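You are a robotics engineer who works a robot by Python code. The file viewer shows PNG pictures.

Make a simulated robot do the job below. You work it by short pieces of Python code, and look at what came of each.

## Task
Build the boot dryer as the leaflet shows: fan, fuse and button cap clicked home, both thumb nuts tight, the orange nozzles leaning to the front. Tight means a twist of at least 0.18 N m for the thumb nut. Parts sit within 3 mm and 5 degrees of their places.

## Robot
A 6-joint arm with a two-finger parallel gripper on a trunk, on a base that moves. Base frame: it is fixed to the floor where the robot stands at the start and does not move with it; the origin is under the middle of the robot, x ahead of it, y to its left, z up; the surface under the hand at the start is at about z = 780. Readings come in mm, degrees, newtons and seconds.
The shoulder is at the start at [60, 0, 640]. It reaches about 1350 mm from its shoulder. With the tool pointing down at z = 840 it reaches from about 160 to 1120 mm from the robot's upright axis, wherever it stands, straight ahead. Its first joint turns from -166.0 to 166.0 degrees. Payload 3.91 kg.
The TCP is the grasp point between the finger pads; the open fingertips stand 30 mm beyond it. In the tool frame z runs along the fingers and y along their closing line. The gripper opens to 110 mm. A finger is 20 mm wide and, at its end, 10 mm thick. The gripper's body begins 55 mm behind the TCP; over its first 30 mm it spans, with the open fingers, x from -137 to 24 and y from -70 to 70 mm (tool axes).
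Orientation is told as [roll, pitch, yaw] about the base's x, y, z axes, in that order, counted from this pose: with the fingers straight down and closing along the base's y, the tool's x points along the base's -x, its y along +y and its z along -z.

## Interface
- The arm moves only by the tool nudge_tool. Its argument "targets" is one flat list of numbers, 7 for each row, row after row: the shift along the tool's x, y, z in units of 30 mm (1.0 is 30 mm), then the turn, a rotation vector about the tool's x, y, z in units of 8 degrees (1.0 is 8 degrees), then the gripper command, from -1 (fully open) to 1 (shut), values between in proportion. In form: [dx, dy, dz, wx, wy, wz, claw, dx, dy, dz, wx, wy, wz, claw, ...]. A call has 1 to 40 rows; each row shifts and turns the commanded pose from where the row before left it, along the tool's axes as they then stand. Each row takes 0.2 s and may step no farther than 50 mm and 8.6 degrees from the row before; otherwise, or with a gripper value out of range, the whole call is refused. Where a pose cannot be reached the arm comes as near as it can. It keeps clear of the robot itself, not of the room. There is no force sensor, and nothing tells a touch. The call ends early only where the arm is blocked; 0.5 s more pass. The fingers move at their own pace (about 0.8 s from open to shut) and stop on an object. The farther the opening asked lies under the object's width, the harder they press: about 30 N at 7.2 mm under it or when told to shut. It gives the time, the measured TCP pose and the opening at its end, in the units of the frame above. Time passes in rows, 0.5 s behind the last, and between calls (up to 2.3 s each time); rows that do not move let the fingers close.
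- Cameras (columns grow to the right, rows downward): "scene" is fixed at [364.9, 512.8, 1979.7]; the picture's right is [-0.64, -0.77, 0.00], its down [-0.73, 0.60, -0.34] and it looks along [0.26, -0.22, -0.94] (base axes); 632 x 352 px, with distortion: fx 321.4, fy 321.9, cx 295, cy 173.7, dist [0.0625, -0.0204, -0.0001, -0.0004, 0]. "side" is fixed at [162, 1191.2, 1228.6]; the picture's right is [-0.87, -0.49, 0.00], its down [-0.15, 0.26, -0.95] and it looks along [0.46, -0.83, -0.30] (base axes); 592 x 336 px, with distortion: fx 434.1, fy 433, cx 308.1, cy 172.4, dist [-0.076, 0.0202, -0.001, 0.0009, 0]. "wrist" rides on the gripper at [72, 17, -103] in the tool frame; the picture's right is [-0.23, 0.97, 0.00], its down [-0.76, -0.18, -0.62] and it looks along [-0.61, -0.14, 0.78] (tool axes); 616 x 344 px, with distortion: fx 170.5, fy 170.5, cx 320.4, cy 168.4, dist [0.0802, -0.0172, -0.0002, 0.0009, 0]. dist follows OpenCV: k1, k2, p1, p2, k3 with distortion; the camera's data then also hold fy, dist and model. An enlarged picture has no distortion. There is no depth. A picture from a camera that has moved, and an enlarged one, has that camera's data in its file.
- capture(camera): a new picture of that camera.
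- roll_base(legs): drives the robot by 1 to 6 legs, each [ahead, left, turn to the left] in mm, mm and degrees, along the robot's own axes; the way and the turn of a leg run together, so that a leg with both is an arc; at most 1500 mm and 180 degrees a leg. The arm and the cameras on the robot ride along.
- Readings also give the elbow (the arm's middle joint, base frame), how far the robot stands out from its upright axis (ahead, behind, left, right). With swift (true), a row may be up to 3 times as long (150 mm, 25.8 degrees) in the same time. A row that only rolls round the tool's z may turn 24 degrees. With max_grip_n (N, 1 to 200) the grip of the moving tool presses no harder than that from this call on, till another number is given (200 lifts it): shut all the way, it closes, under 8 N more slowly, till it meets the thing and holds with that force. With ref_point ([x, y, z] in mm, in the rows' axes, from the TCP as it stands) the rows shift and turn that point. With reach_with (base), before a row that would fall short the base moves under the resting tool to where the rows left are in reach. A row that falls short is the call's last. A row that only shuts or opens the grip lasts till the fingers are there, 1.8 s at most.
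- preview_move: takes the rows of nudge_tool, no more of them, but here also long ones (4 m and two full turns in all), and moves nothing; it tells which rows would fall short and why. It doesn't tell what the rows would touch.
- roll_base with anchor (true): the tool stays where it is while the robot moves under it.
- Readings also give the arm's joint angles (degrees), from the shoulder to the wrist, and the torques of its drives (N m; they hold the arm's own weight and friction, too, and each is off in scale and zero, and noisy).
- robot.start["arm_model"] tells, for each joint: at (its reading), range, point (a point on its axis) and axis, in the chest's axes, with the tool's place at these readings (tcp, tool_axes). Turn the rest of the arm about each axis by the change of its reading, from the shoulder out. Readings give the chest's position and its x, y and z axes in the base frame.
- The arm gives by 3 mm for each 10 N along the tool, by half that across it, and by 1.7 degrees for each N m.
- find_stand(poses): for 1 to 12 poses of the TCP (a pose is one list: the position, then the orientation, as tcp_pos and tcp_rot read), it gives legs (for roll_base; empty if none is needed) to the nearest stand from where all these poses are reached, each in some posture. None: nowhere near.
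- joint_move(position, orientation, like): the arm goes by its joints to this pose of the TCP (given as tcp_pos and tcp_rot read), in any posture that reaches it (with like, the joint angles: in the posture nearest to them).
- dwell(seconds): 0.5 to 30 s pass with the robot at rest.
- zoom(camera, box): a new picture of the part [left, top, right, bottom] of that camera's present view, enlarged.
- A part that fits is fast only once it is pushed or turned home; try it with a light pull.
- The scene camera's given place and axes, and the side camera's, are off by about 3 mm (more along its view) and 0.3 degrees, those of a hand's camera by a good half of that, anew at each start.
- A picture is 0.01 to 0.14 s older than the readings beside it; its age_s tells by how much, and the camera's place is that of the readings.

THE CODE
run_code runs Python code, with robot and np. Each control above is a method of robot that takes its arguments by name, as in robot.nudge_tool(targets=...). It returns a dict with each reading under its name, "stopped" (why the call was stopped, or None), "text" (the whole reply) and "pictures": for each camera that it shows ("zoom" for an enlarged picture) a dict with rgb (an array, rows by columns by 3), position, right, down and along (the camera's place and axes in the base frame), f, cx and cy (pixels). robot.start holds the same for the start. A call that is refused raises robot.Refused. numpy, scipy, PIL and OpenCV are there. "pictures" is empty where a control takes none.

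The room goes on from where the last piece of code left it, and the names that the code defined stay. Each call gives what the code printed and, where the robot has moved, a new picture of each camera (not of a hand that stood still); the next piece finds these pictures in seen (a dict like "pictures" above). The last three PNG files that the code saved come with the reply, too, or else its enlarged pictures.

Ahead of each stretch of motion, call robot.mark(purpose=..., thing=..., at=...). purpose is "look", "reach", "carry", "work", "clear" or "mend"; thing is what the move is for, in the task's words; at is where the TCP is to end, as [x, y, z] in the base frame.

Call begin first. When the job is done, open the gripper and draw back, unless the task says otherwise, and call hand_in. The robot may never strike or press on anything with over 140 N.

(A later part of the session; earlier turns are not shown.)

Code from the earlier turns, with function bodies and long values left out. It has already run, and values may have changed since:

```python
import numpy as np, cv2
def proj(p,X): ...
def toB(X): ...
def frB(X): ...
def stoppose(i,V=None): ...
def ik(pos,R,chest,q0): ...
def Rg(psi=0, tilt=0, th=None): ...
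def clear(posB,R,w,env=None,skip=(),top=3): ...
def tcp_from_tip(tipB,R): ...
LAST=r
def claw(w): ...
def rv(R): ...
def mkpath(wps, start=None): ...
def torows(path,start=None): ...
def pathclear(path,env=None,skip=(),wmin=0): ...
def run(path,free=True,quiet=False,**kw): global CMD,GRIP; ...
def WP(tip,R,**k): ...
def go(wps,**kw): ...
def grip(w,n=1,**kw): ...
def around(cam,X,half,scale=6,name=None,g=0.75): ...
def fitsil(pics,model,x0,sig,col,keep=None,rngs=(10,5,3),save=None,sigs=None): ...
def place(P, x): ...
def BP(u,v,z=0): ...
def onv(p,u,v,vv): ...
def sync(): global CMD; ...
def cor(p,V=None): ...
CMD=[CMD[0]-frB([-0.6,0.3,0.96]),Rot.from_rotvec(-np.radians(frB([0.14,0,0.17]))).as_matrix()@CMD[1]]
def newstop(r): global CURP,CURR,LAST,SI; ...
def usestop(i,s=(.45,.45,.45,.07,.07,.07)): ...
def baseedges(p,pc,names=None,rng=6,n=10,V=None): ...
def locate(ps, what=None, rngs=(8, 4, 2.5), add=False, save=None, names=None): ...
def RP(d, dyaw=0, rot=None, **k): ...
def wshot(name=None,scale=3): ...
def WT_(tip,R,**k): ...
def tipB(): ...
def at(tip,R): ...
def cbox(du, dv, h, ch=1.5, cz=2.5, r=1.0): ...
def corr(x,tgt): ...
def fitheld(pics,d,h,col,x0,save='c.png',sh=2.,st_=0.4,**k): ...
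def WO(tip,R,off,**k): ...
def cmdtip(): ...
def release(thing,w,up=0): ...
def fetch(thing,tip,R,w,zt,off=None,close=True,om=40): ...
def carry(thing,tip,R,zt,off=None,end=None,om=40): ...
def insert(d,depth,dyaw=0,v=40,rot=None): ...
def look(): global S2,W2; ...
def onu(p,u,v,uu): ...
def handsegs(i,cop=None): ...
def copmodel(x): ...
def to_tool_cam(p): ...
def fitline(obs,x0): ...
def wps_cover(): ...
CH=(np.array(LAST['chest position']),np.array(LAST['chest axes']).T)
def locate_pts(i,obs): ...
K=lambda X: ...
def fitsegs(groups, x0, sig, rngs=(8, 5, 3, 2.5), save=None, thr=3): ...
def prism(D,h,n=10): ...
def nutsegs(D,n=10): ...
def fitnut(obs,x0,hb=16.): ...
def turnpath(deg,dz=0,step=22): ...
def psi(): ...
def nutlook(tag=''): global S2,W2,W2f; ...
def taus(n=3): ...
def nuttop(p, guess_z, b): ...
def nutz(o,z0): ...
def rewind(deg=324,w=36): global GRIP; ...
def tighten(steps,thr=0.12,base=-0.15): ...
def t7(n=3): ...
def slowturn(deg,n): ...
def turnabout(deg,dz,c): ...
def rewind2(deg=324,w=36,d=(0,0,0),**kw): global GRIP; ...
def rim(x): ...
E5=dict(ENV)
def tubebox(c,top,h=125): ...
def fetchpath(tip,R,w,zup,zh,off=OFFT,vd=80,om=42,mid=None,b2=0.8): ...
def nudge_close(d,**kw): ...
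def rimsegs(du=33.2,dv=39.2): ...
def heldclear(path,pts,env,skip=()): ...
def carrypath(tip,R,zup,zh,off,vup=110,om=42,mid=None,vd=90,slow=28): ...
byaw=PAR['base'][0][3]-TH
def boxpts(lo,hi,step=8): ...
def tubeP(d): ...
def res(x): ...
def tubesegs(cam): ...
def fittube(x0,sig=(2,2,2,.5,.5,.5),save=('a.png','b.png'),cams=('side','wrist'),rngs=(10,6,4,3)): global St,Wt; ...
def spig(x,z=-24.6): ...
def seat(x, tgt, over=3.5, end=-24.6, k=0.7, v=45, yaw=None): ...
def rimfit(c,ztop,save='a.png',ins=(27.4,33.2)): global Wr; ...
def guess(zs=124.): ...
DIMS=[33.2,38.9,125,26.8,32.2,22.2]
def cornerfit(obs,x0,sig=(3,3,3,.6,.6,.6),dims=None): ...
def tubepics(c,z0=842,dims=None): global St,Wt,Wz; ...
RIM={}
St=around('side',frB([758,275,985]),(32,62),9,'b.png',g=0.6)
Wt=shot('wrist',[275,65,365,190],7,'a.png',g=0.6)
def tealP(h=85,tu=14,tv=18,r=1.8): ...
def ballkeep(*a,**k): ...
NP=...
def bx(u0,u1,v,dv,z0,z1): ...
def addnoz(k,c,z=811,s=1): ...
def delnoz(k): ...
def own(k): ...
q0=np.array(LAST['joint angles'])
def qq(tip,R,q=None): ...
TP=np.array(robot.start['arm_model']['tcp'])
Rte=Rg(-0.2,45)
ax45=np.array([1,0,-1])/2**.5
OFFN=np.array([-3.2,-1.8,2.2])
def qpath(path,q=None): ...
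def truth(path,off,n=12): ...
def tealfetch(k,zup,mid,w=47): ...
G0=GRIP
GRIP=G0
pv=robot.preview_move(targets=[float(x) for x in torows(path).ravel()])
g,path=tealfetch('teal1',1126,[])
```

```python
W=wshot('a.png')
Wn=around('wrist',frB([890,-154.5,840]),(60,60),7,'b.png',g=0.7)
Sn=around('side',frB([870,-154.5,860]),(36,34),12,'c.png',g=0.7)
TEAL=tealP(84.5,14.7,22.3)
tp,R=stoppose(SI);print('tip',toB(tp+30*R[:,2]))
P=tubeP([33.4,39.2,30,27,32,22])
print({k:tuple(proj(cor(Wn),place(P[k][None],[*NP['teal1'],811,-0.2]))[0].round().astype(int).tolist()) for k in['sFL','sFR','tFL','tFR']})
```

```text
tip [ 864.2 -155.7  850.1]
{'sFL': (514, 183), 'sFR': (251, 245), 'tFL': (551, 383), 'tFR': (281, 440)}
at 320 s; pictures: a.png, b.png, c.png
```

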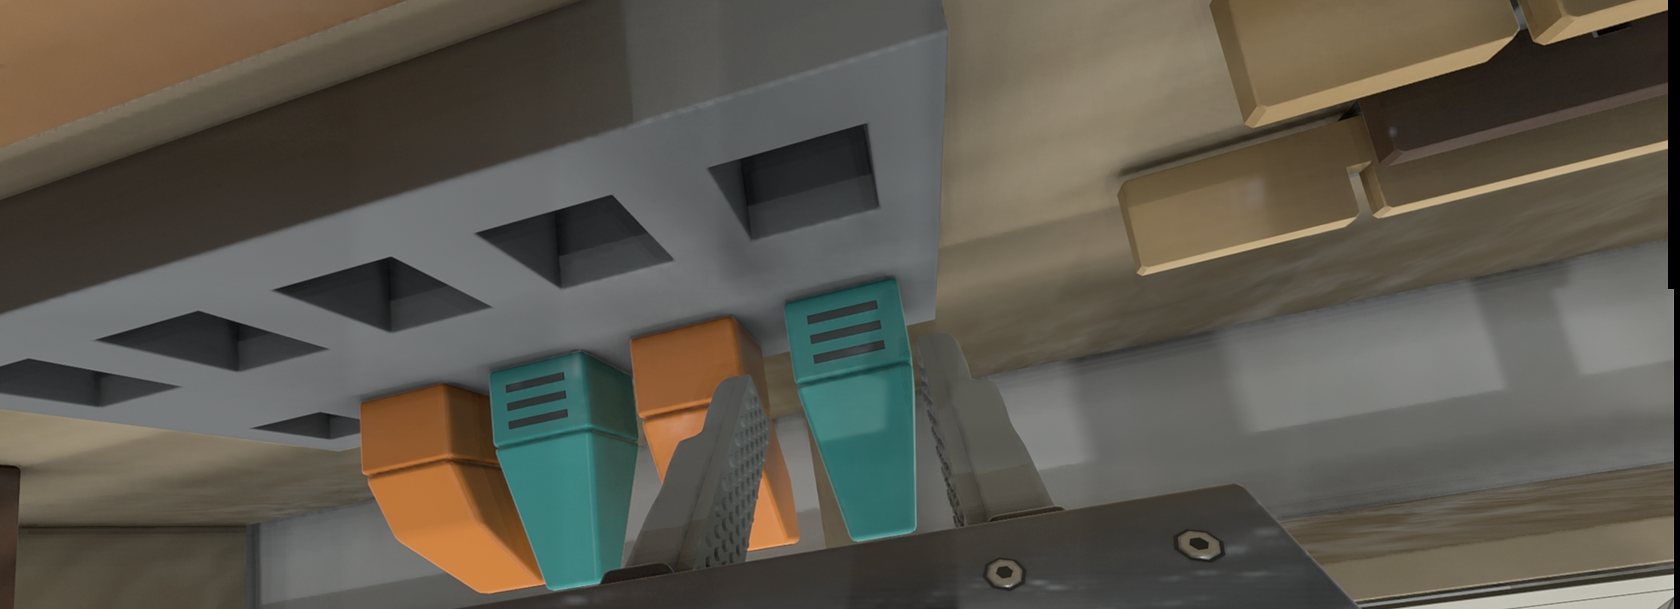

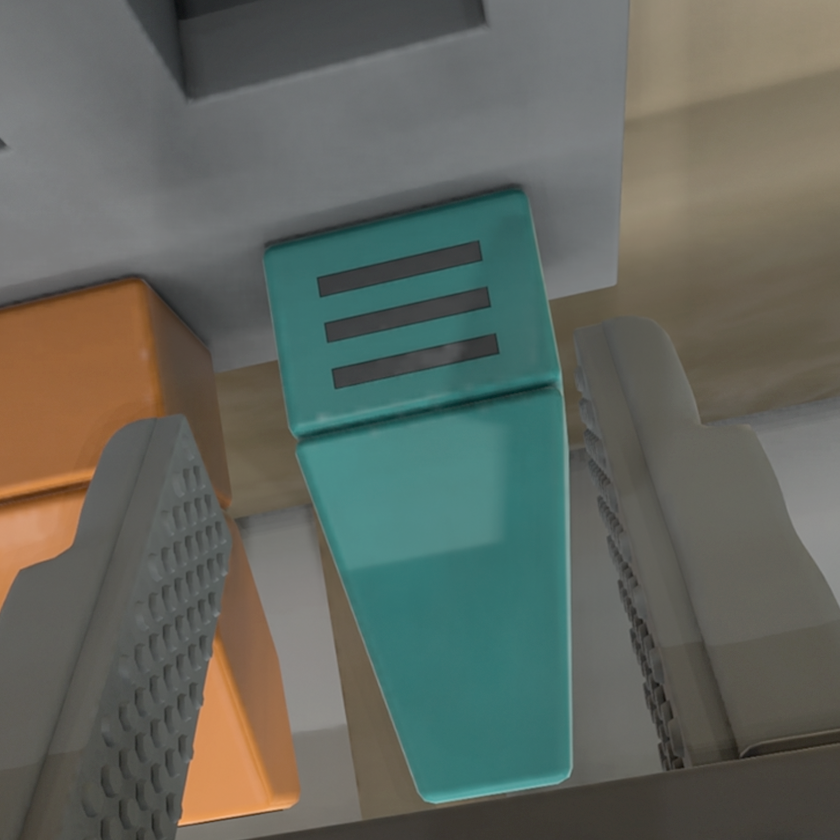

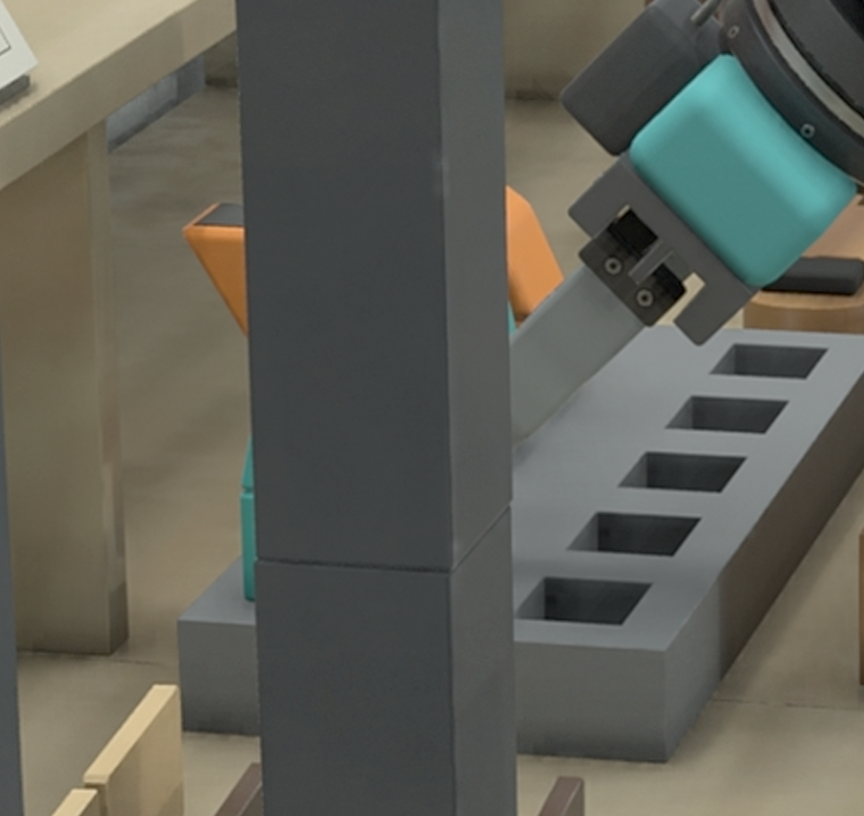

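```python
RS=[np.array([831.2-0.22*i,-154.5-57.95*i]) for i in range(5)]
def sockobs(p,i,pts):
    o=[]
    for (a,b),uv in zip([(-1,1),(-1,-1),(1,-1),(1,1)],pts):
        if uv is not None: o.append((p,(lambda V,X=frB([RS[i][0]+a*14.1,RS[i][1]+b*17.1,811]):X),uv,1.0))
    return o
off=locate_pts(SI,sockobs(W,0,[(867,123),(708,169),(751,239),(879,207)])+sockobs(W,1,[(612,194),(476,233),(562,288),(674,260)])+sockobs(W,2,[(393,257),(273,290),(391,332),(492,307)]))
tp,R=stoppose(SI);print('rot err',np.degrees(toB(rv(R@CMD[1].T))).round(2))
xn=fitsil([Wn],lambda x:place(TEAL,x),[*NP['teal1'],811,-0.2,0,0],[1,2,.5,.3,.3,.3],'teal',save='a.png')
print('tip',toB(tp+30*R[:,2]),'wanted now',np.array([xn[0]-6.4,xn[1],822])-ax45*40)
```

```text
seen tip [ 864.5  -157.72  850.29] minus cmd [-3.41 -5.02  2.2 ] res [-1.8   0.88  2.36 -1.13  3.08 -0.17 -0.54 -0.33 -1.67  1.5   1.27  0.34  0.41 -0.09 -1.45 -0.59 -2.59  0.31  1.86  0.2   0.47 -0.33 -2.33 -0.75]
rot err [ 0.   0.3 -0.2]
[ 899.76 -155.3   811.42   -0.63    0.07    0.15] +- [0.32 0.14 0.1  0.18 0.24 0.29] [(263, 0.11)]
tip [ 864.5 -157.7  850.3] wanted now [ 865.1 -155.3  850.3]
at 320 s; pictures: a.png
```

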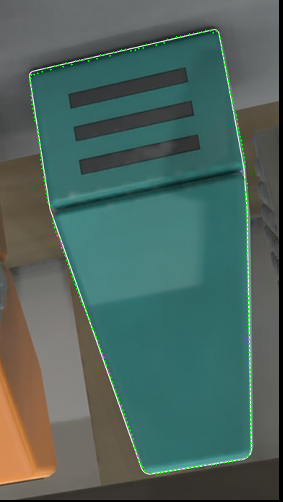

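```python
d0=np.array([0.4,2.6,0])
go([RP(d0+ax45*12,v=40,b=1),RP(d0+ax45*40,v=45)])
W=wshot('a.png')
Wn=around('wrist',frB([890,-154.5,835]),(60,55),7,'b.png',g=0.7)
xn=fitsil([Wn],lambda x:place(TEAL,x),[*NP['teal1'],811,-0.2,0,0],[2,3,2,.3,.3,.3],'teal',rngs=(24,10,5,3))
tp,R=stoppose(SI);print('tip - shoulder',toB(tp+30*R[:,2])-xn[:3])
```

```text
t 321.9 rows 7 stopped None | tipB [ 893.68 -154.48  822.22]  err(B) [-2.8  -4.31  2.54] rot err [ 0.02  0.32 -0.22] w 46.5
   q [-0.7, -2.8, 0.0, 124.0, 38.6, 19.2, -49.2] tau [-0.19, -22.67, 0.95, -20.08, 0.72, -0.63, -0.17]
[ 899.91 -154.8   812.08   -0.55    0.13    0.11] +- [0.45 0.07 0.17 0.21 0.14 0.28] [(202, 0.08)]
tip - shoulder [-6.2  0.3 10.1]
at 322 s; pictures: scene, wrist, side, a.png, b.png
```

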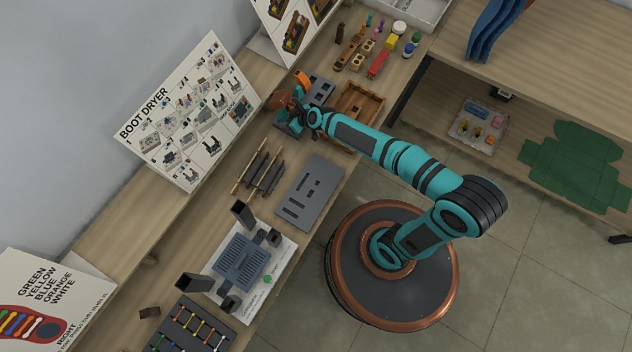

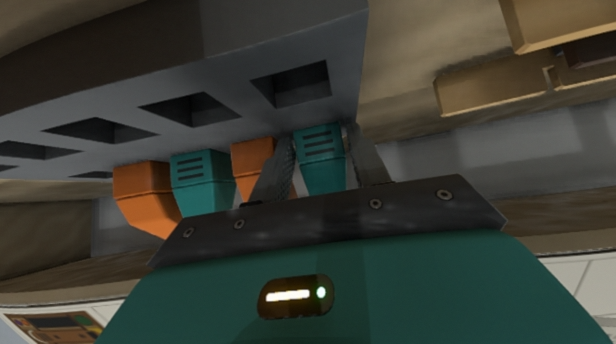

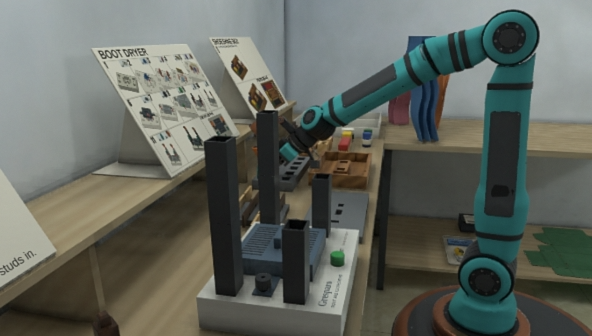

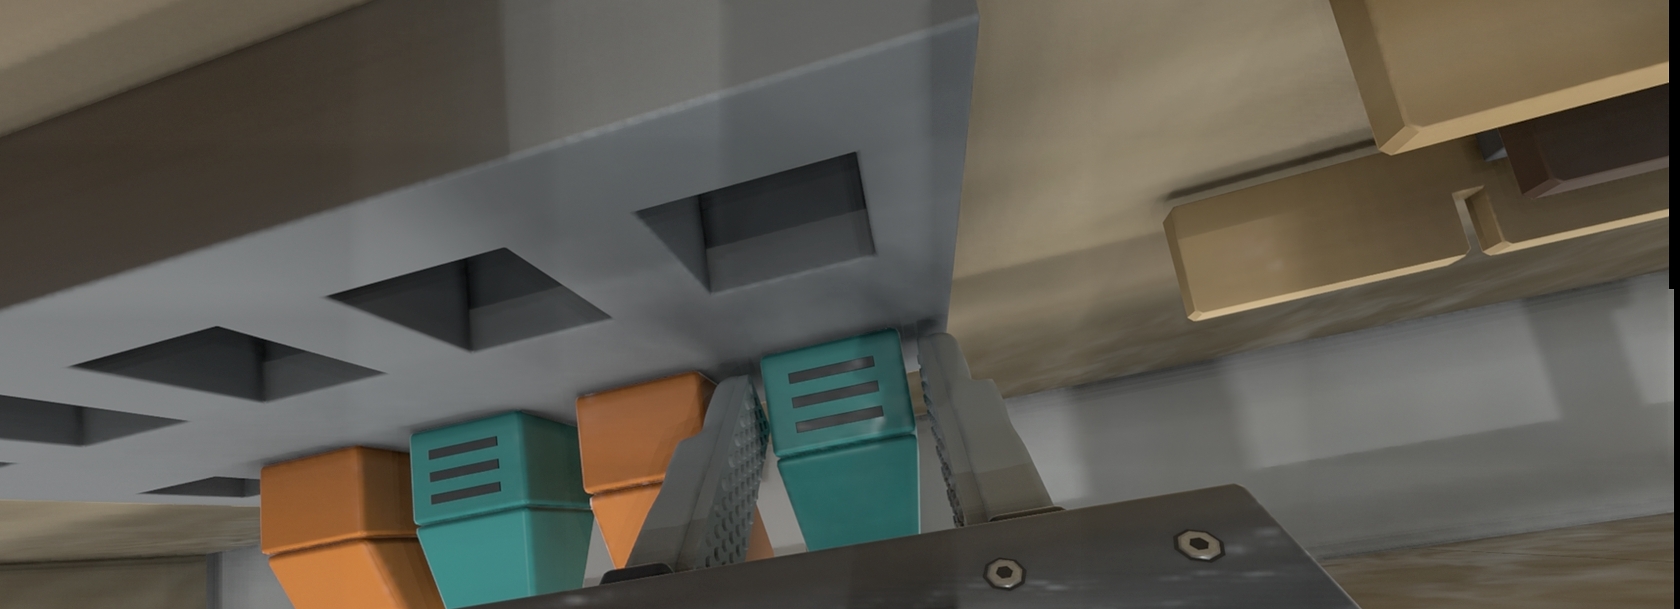

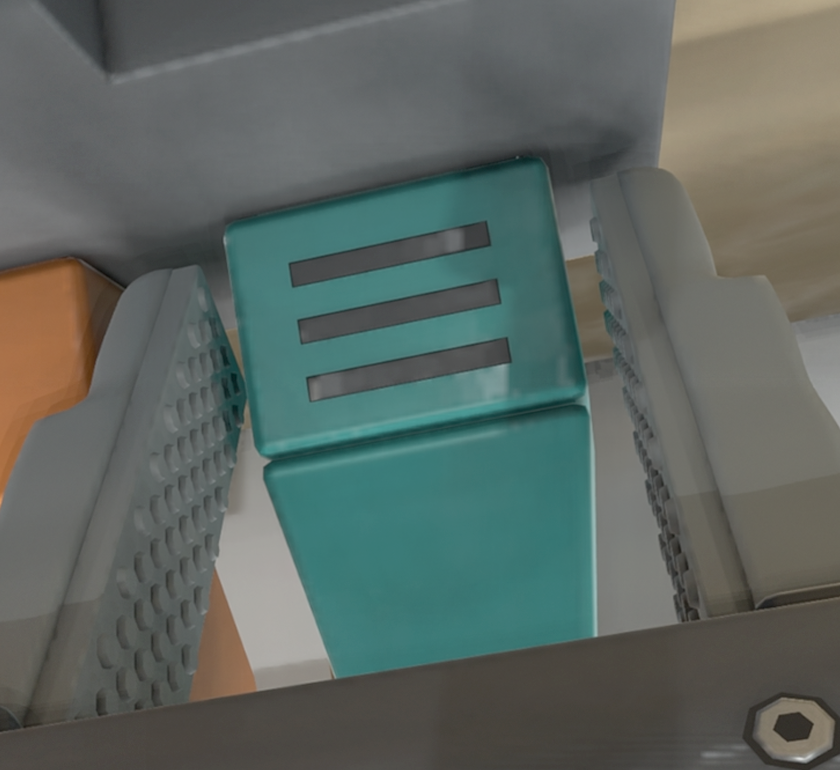

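```python
r=grip(0)
assert 36<r['width']<41
Wn=around('wrist',frB([890,-154.5,835]),(60,55),7,'b.png',g=0.7)
xn=fitsil([Wn],lambda x:place(TEAL,x),[*NP['teal1'],811,-0.2,0,0],[2,3,2,.3,.3,.3],'teal',rngs=(24,10,5,3))
tp,R=stoppose(SI);print('tip - shoulder',toB(tp+30*R[:,2])-xn[:3])
def heldpts(Pm,x):
    tp,R=stoppose(SI);return (place(Pm,x)-tp)@R
SPG=boxpts([-13.5,-16.3,-24.6],[13.5,16.3,0],7)
TEALH=heldpts(np.vstack([SPG,boxpts([-16.7,-19.6,0],[16.7,19.6,30],7),boxpts([-7.5,-11,60],[7.5,11,84.5],7)]),xn)
delnoz('teal1')
Rtp=Rg(byaw+0.25,44.8)
OFFP=np.array([-0.3,-1.0,2.0])
tip=np.array([RIM['LF'][0]-6.2,RIM['LF'][1],967+10.5+24.6+7])
def nozcarry(tip,R,off,up,mid,zh,om=42):
    t=cmdtip()
    return mkpath([WP([t[0],t[1],t[2]+27],CMD[1],v=55,b=1),WP([t[0],t[1],t[2]+up],CMD[1],v=80,b=1)]+mid+[WO([tip[0],tip[1],zh],R,off,v=220,b=0.8,om=om),WO(tip,R,off,v=70)])
path=nozcarry(tip,Rtp,OFFP,50,[WP([660,150,1025],Rtp,v=230,b=1)],1034)
print(len(path),heldclear(truth(path,OFFN,1)[3:8],TEALH,E5),heldclear(path[8:-2],TEALH,E5))
print(np.c_[np.array([toB(p+30*R[:,2]) for p,R,w in path]),qpath(path)].round(0))
pv=robot.preview_move(targets=[float(x) for x in torows(path).ravel()]);print(pv['text'][:300])
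```

```text
t 323.1 rows 1 stopped None | tipB [ 892.43 -153.82  821.86]  err(B) [-4.12 -3.65  2.11] rot err [ 0.02  0.14 -0.21] w 38.7
   q [-0.6, -2.8, 0.0, 124.1, 39.4, 19.0, -50.0] tau [0.4, -22.86, -0.18, -18.94, 0.75, -0.48, -0.22]
[ 899.4  -154.16  811.56   -0.14   -0.05    0.  ] +- [0.46 0.08 0.18 0.22 0.14 0.29] [(202, 0.1)]
tip - shoulder [-7.   0.3 10.3]
26 [(14.5, 'fingers', 'or1_2'), (14.5, 'fingers', 'or1_3'), (14.5, 'fingers', 'or1_4'), (14.8, 'fingers', 'or1_1')] [(25.2, 'held', 'RF'), (25.5, 'held', 'LF'), (53.1, 'fingers', 'RF'), (53.3, 'fingers', 'LF')]
[[ 897. -150.  824.   -1.   -2.    0.  124.   39.   19.  -49.]
 [ 897. -150.  835.   -1.   -3.    0.  123.   37.   20.  -47.]
 [ 897. -150.  845.   -1.   -3.    0.  122.   35.   21.  -45.]
 [ 897. -150.  859.   -1.   -4.    0.  121.   33.   22.  -43.]
 [ 893. -145.  872.   -1.   -5.    0.  121.   30.   23.  -40.]
 [ 878. -126.  882.   -3.   -7.    0.  122.   27.   24.  -35.]
 [ 853.  -95.  898.   -6.  -11.    0.  123.   20.   24.  -27.]
 [ 827.  -62.  915.  -10.  -14.    0.  124.   13.   26.  -18.]
 [ 801.  -29.  932.  -14.  -18.    0.  125.    6.   28.   -8.]
 [ 775.    4.  949.  -19.  -21.    0.  126.   -1.   30.    1.]
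 [ 749.   37.  966.  -24.  -24.    0.  126.   -8.   34.   11.]
 [ 723.   69.  983.  -30.  -26.    0.  126.  -14.   37.   21.]
 [ 698.  102. 1000.  -37.  -28.    0.  125.  -20.   42.   30.]
 [ 674.  136. 1016.  -45.  -29.    0.  124.  -26.   47.   38.]
 [ 661.  175. 1024.  -52.  -28.    0.  122.  -31.   51.   47.]
 [ 657.  217. 1026.  -59.  -26.    0.  121.  -35.   54.   54.]
 [ 655.  260. 1027.  -64.  -23.    0.  119.  -38.   56.   60.]
 [ 653.  304. 1028.  -69.  -20.    0.  116.  -40.   58.   65.]
 [ 652.  347. 1029.  -73.  -16.    0.  114.  -41.   60.   69.]
 [ 650.  390. 1030.  -76.  -13.    0.  111.  -43.   62.   72.]
 [ 648.  433. 1030.  -79.   -9.    0.  108.  -43.   64.   75.]
 [ 646.  476. 1031.  -81.   -6.    0.  104.  -44.   65.   77.]
 [ 645.  504. 1032.  -82.   -3.    0.  102.  -44.   66.   78.]
 [ 644.  513. 1027.  -83.   -3.    0.  102.  -44.   66.   78.]
 [ 644.  513. 1014.  -83.   -3.    0.  103.  -45.   65.   79.]
 [ 644.  513. 1007.  -83.   -2.    0.  104.  -45.   65.   80.]]
every row is in reach
at 323 s; pictures: scene, wrist, side, b.png
```

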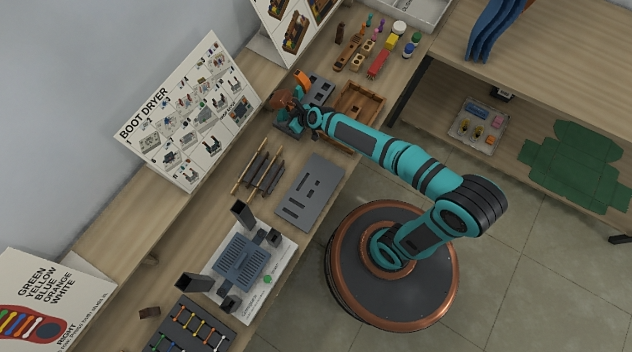

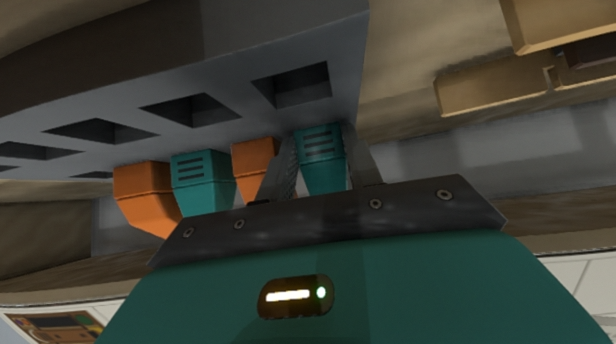

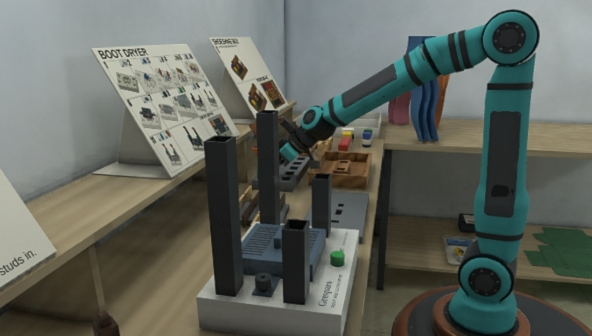

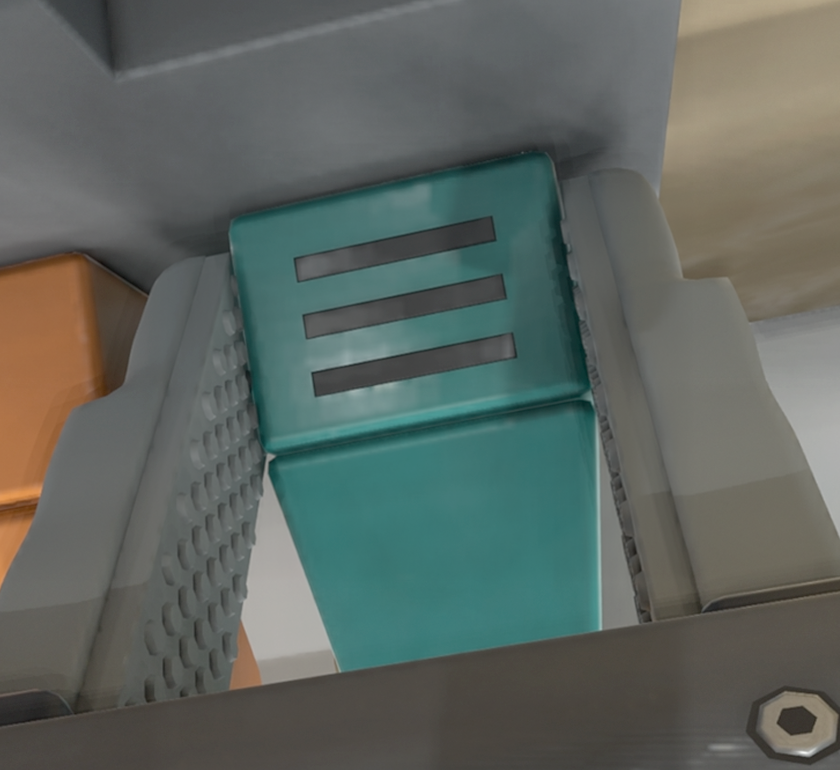

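```python
robot.mark(purpose='carry',thing='teal nozzle',at=at([tip[0],tip[1],977.5],Rtp))
r=run(path)
```

```text
t 329.2 rows 26 stopped None | tipB [ 646.31  511.43 1008.21]  err(B) [ 1.81 -1.59  1.11] rot err [ 0.02  0.   -0.33] w 38.7
   q [-82.8, -2.7, 0.0, 103.6, -45.1, 64.9, 80.0] tau [-0.2, -24.52, 0.72, -21.13, -0.51, -0.04, -0.1]
at 329 s; pictures: scene, wrist, side
```

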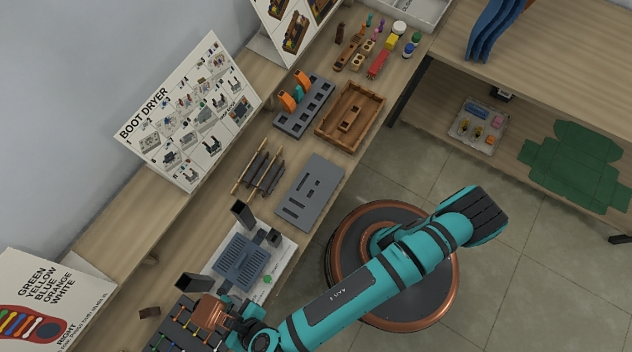

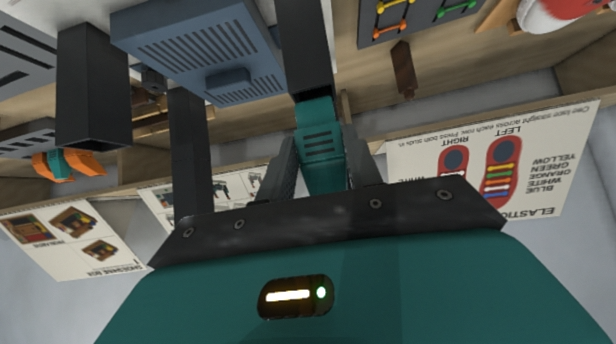

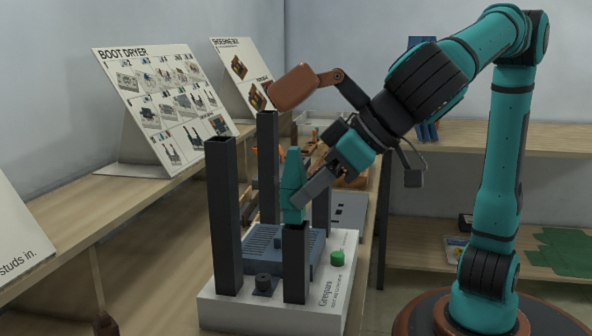

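```python
NOZD=[33.4,39.2,30,26.8,32.2,22.2]
def nozpics(c,z0,g):
    global Wt,St
    Wt=around('wrist',frB([c[0]-10,c[1],z0+22]),(48,52),9,'a.png',g=0.6)
    St=around('side',frB([c[0],c[1],z0+48]),(30,48),11,'b.png',g=0.6)
    P=tubeP(NOZD);Q=tubeP(DIMS);xl=[c[0],c[1],z0-125,byaw,0,0]
    for p,nm in [(Wt,'Wt'),(St,'St')]:
        print(nm,{k:tuple(proj(cor(p),place(P[k][None],g))[0].round().astype(int).tolist()) for k in ['sBL','sFL','sFR','pBL','pFL','pFR','tFL','tFR']})
        print(' low',{k:tuple(proj(cor(p),place(Q[k][None],xl))[0].round().astype(int).tolist()) for k in ['tBL','tFL','tFR','tBR']})
W=wshot('c.png')
tp,R=stoppose(SI);gs=[*(toB(tp+30*R[:,2])+[6.6,-0.3,-10.3]),byaw,0,0];print(np.round(gs,1))
nozpics(RIM['LF'],967,gs)
```

```text
[652.9 511.1 997.9  -0.4   0.    0. ]
Wt {'sBL': (656, 610), 'sFL': (639, 497), 'sFR': (227, 588), 'pBL': (589, 418), 'pFL': (564, 297), 'pFR': (240, 375), 'tFL': (699, 819), 'tFR': (272, 899)}
 low {'tBL': (614, 339), 'tFL': (588, 166), 'tFR': (185, 267), 'tBR': (284, 417)}
St {'sBL': (154, 692), 'sFL': (407, 711), 'sFR': (467, 602), 'pBL': (189, 841), 'pFL': (389, 858), 'pFR': (438, 762), 'tFL': (406, 490), 'tFR': (467, 392)}
 low {'tBL': (177, 916), 'tFL': (425, 937), 'tFR': (483, 817), 'tBR': (247, 798)}
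at 329 s; pictures: c.png, a.png, b.png
```

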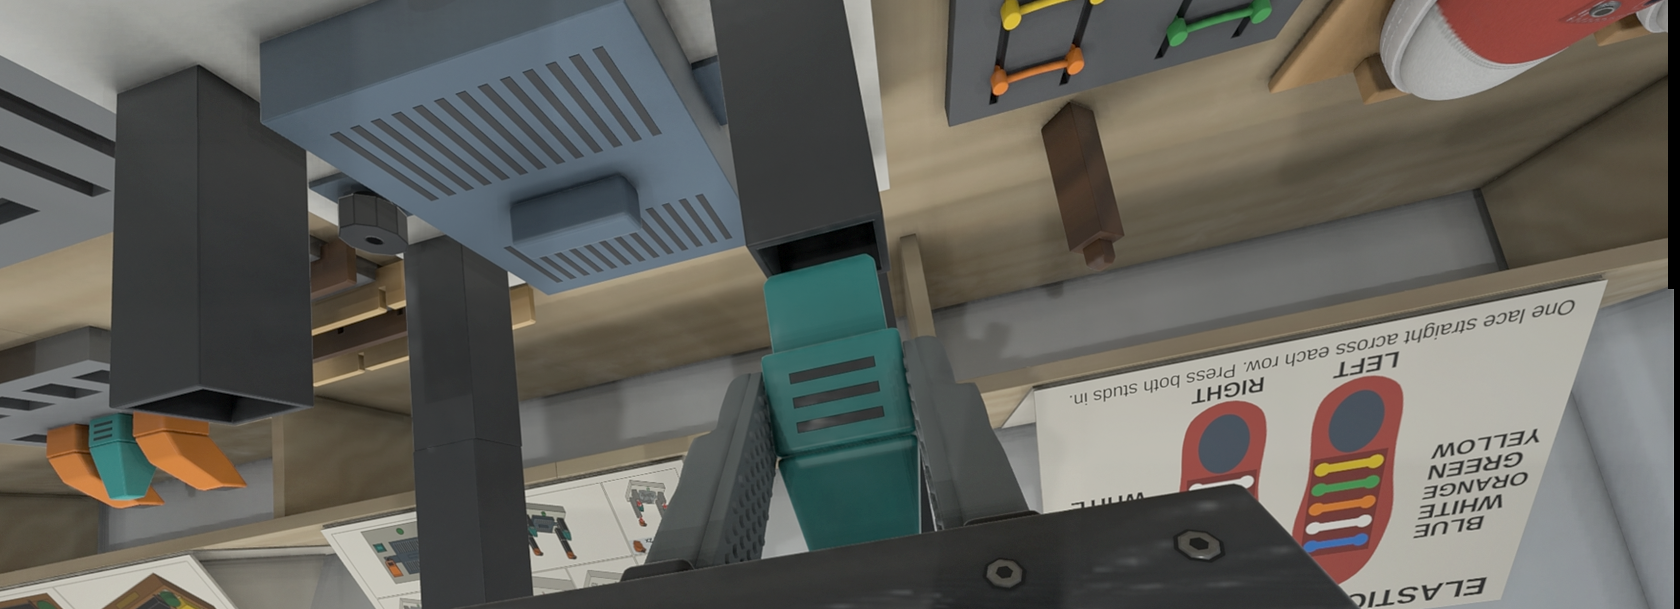

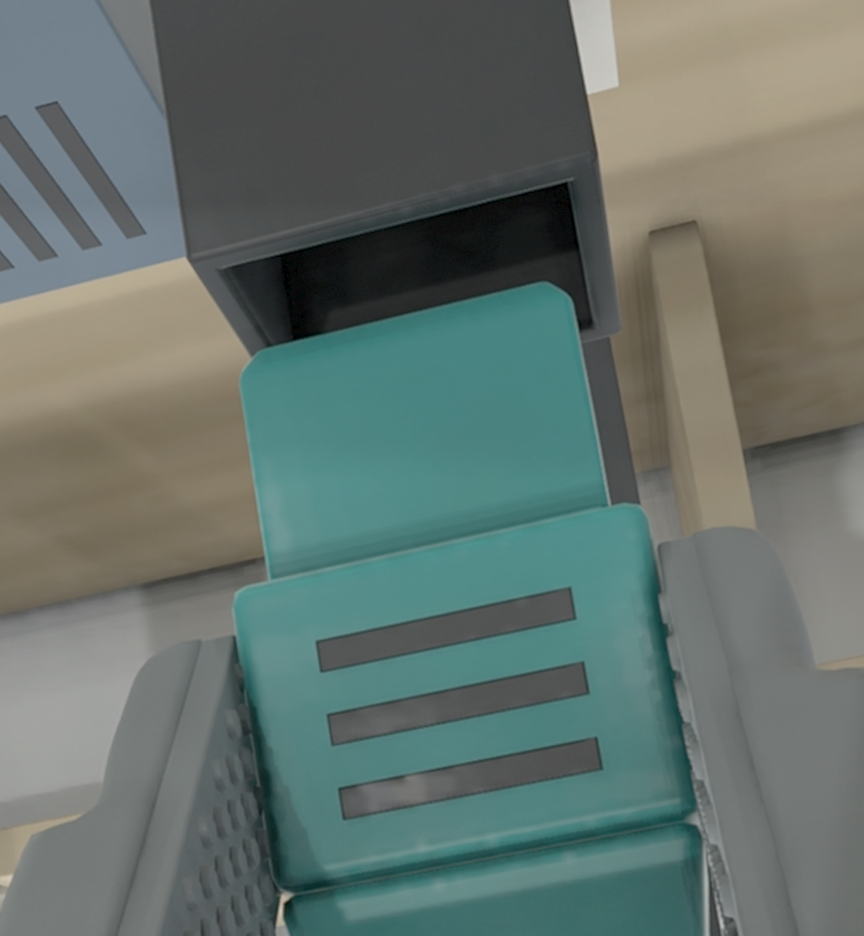

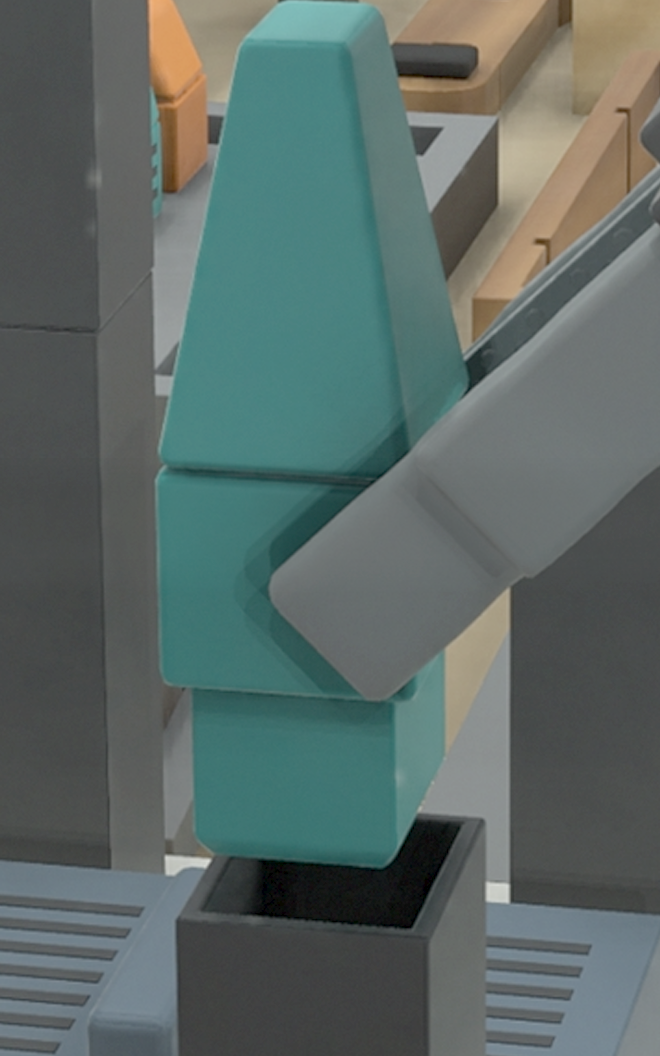

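```python
Q=tubeP([33.4,39.1,125,27,32,22])
xl=cornerfit([(St,'tBL',(176,917)),(St,'tFL',(428,938)),(St,'tFR',(486,819))],[*RIM['LF'][:2],842,byaw,0,0],sig=(1,.3,.3,.3,.01,.01))
off=locate_pts(SI,[(Wt,(lambda V,k=k:place(Q[k][None],xl)[0]),uv,1.5) for k,uv in [('tFL',(597,155)),('tFR',(188,260)),('tBL',(622,331))]])
obs=[(Wt,'sFL',(642,499)),(Wt,'sFR',(231,592)),(Wt,'pFL',(568,295)),(Wt,'pFR',(239,372)),(Wt,'tFL',(699,818)),(Wt,'tFR',(278,898)),(St,'sBL',(161,686)),(St,'tBL',(157,467)),(St,'pBL',(195,843)),(St,'pFL',(398,858)),(St,'pFR',(446,757))]
xt=cornerfit(obs,gs,dims=NOZD)
xs=fitsil([Wt,St],lambda x:place(TEAL,x),xt,[2,2,2,.5,.5,.5],'teal',keep=lambda X:X[2]>xt[2]+2,save='a.png')
tg=np.array([xl[0],xl[1],xl[2]+125]);print('spigot end',spig(xt),spig(xs),'rim',tg)
```

```text
[650.1  512.21 841.88  -0.49  -0.    -0.  ] res mm [ 0.32 -0.02 -0.11  0.02 -0.12 -0.09]
seen tip [ 646.65  510.67 1008.38] minus cmd [ 2.15 -2.47  1.28] res [-0.16  0.16  0.35 -0.95 -0.46  1.04]
[652.04 510.79 998.51  -0.33   0.04   0.03] res mm [ 0.14 -0.34 -0.37 -0.45 -0.07 -0.17  0.15  0.04  0.4   0.24 -0.43  0.36  0.03  0.19 -0.08  0.16  0.11 -0.81 -0.25 -0.66 -0.12  0.04]
[652.53 510.46 997.65  -0.75   0.06  -0.02] +- [0.15 0.08 0.39 0.24 0.16 0.26] [(84, 0.13), (118, 0.06)]
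spigot end [652.  510.8 973.9] [652.5 510.5 973. ] rim [650.1 512.2 966.9]
at 329 s; pictures: a.png
```

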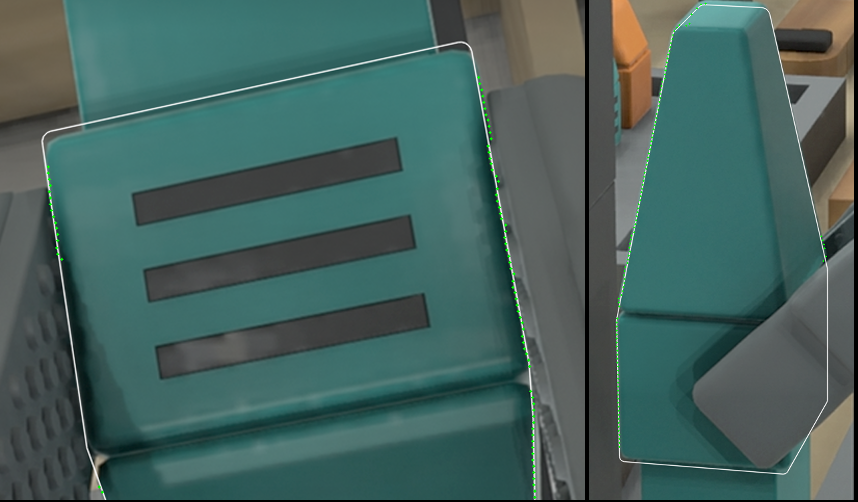

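```python
def seatn(x,tgt,over=2.8,du=0.8,k=0.6,yaw=None,v=40):
    rot=np.array([-x[4]*k,-x[5]*k,0]);dy=((byaw if yaw is None else yaw)-x[3])*k
    e=spig(x);tp,R=stoppose(SI);r_=e-toB(tp+30*R[:,2])
    e2=e+np.cross(np.radians(rot+[0,0,dy]),r_)
    d=np.array(tgt[:2])-e2[:2];gap=e[2]-tgt[2];depth=x[2]-tgt[2]
    with np.printoptions(precision=2): print('shift',d,'rot',rot,'dyaw',round(dy,2),'gap',round(gap,1),'depth',round(depth,1))
    go([RP([d[0],d[1],-max(1,gap-3)],dy,rot,v=20,b=0.8),RP([d[0],d[1],-gap-5],dy,rot,v=22,b=1),RP([d[0],d[1],-depth],dy,rot,v=v,b=1),RP([d[0]+du,d[1],-depth-over],dy,rot,v=15)])
xm=(xt*0.6+xs*0.4)
seatn(xm,tg+[0.1,0,0.1],yaw=xl[3])
Wt=around('wrist',frB([640,512,975]),(48,52),9,'a.png',g=0.6)
St=around('side',frB([650,512,990]),(30,48),11,'b.png',g=0.6)
```

```text
shift [-2.03  1.55] rot [-0.03 -0.01  0.  ] dyaw 0.0 gap 6.6 depth 31.2
t 330.9 rows 8 stopped None | tipB [644.62 512.33 977.43]  err(B) [ 1.26 -2.27  4.22] rot err [ 0.06 -0.25 -0.31] w 38.7
   q [-83.1, -2.3, 0.0, 106.4, -46.4, 62.7, 82.9] tau [-0.18, -21.7, 0.75, -19.06, 0.04, 0.09, -0.28]
at 331 s; pictures: scene, wrist, side, a.png, b.png
```

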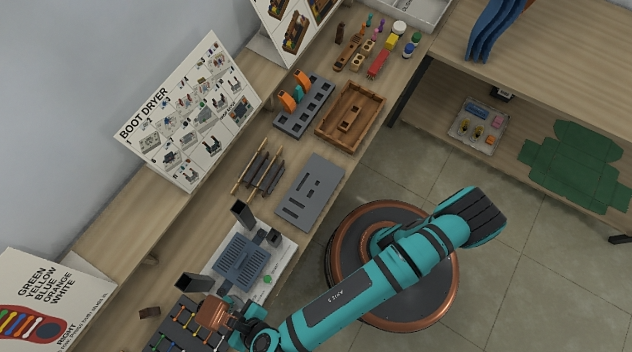

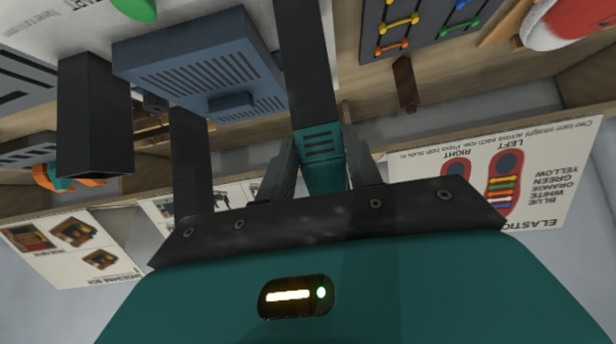

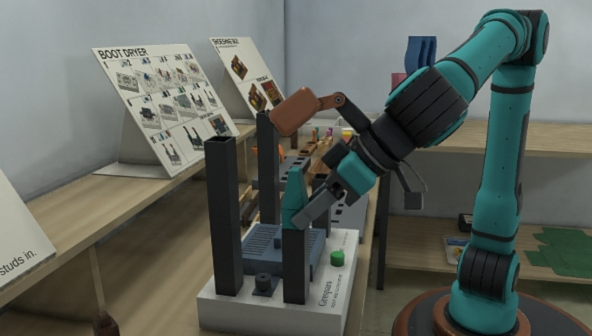

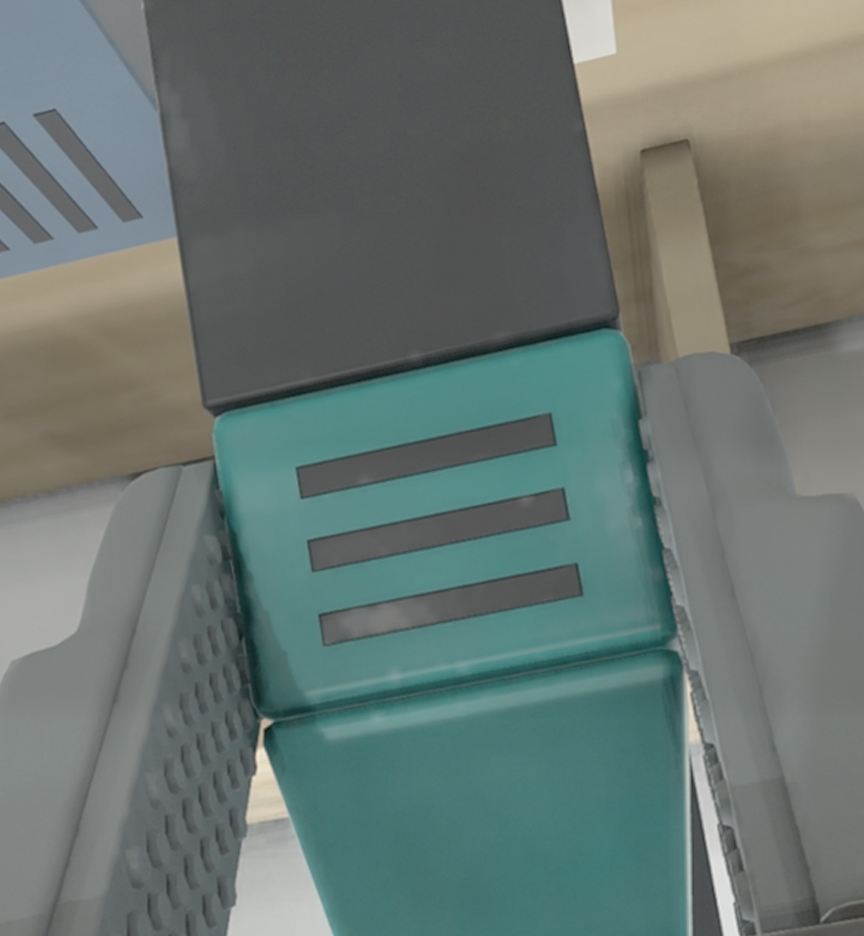

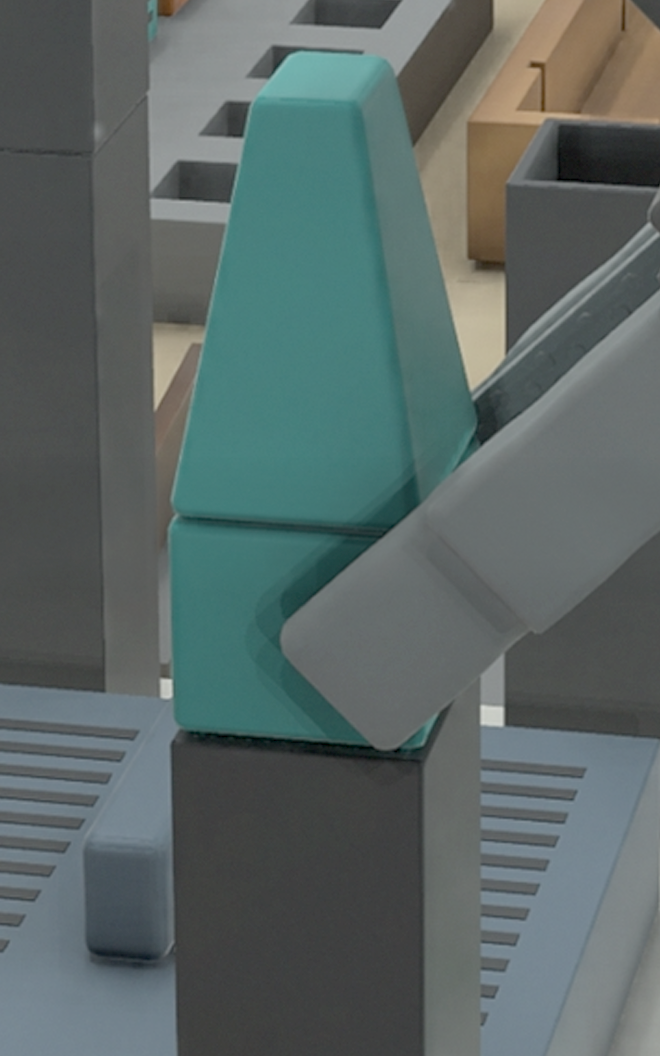

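```python
addnoz('tealL',RIM['LF'],967)
OFFN=np.array([-3.7,-4.2,2.0])
def tealfetch2(k,w=46.5):
    g=np.array([NP[k][0]-6.6,NP[k][1],821.8]);t=cmdtip()
    return g,mkpath([WP(t-ax45*55,CMD[1],v=110,b=1),WP([625,170,1015],Rte,v=230,b=1),WO(g-ax45*105,Rte,OFFN,v=230,b=1,w=w),WO(g-ax45*40,Rte,OFFN,v=90)])
G0=GRIP;GRIP=50
g,path=tealfetch2('teal2');GRIP=G0
cl=pathclear(truth(path,OFFN,25)[3:],E5);print(len(path),cl,pathclear(path[:4],E5))
qp=qpath(path);print(np.abs(np.diff(qp,axis=0)).max(0),qp[:,5].min())
pv=robot.preview_move(targets=[float(x) for x in torows(path).ravel()]);print(pv['text'][:300])
if cl[0][0]>9 and 'every row' in pv['text']:
    release('teal nozzle',50,up=2)
    g,path=tealfetch2('teal2')
    robot.mark(purpose='reach',thing='teal nozzle',at=at(g,Rte))
    r=run(path)
```

```text
27 [(12.7, 'fingers', 'teal2_0'), (13.9, 'fingers', 'teal2_1'), (15.4, 'fingers', 'or2_1'), (15.7, 'fingers', 'or1_1')] [(2.8, 'fingers', 'tealL'), (2.9, 'fingers', 'tealL_0'), (7.3, 'fingers', 'LF'), (10.0, 'fingers', 'tealL_1')]
[ 9.2  3.9  0.   3.4  9.4  4.9 13.1] 28.742333901940103
every row is in reach
t 331.8 rows 2 stopped None | tipB [644.32 512.61 976.51]  err(B) [ 0.98 -1.97  1.32] rot err [-0.01 -0.19 -0.31] w 50.2
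t 338.5 rows 27 stopped None | tipB [ 862.87 -269.2   850.49]  err(B) [-4.98 -2.72  2.37] rot err [ 0.12 -0.08 -0.6 ] w 46.6
   q [12.3, -2.3, 0.0, 120.2, 46.5, 28.9, -64.4] tau [-0.56, -23.19, 0.65, -20.46, 0.83, -0.52, -0.16]
at 338 s; pictures: scene, wrist, side
```

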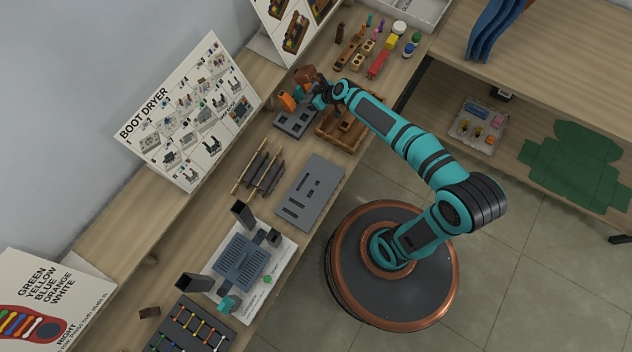

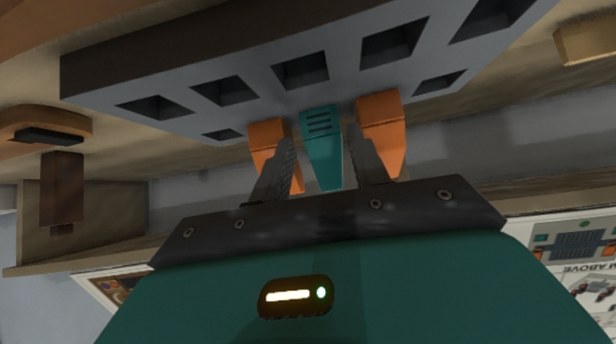

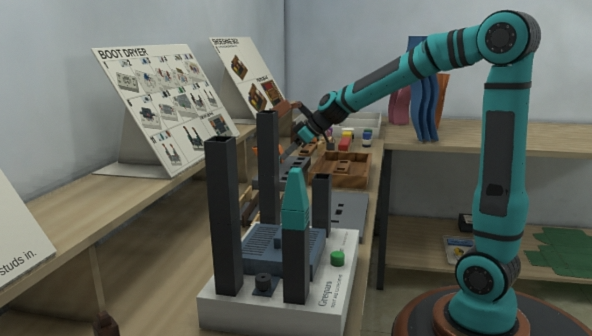

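```python
W=wshot('c.png')
Wn=around('wrist',frB([890,-270.5,840]),(60,60),7)
xn=fitsil([Wn],lambda x:place(TEAL,x),[*NP['teal2'],811,-0.2,0,0],[1.5,3,1.5,.3,.3,.3],'teal',rngs=(24,10,5,3),save='a.png')
tp,R=stoppose(SI);tipn=toB(tp+30*R[:,2]);dn=xn[:3]+[-6.8,0,10.5]-ax45*40-tipn;print('tip',tipn,'correction',dn)
St=around('side',frB([650,512,990]),(30,48),11,'b.png',g=0.6)
xs=fitsil([St],lambda x:place(TEAL,x),[650.2,512.2,967,byaw,0,0],[2,.3,2,.3,.3,1.5],'teal')
```

```text
[ 898.57 -269.57  810.94   -0.81    0.17    0.19] +- [0.33 0.09 0.13 0.24 0.11 0.29] [(262, 0.22)]
tip [ 862.9 -269.2  850.5] correction [ 0.6 -0.4 -0.8]
[650.31 512.21 967.3   -0.41  -0.03   0.19] +- [0.23 0.3  0.26 0.27 0.29 0.24] [(267, 0.12)]
at 338 s; pictures: c.png, a.png, b.png
```

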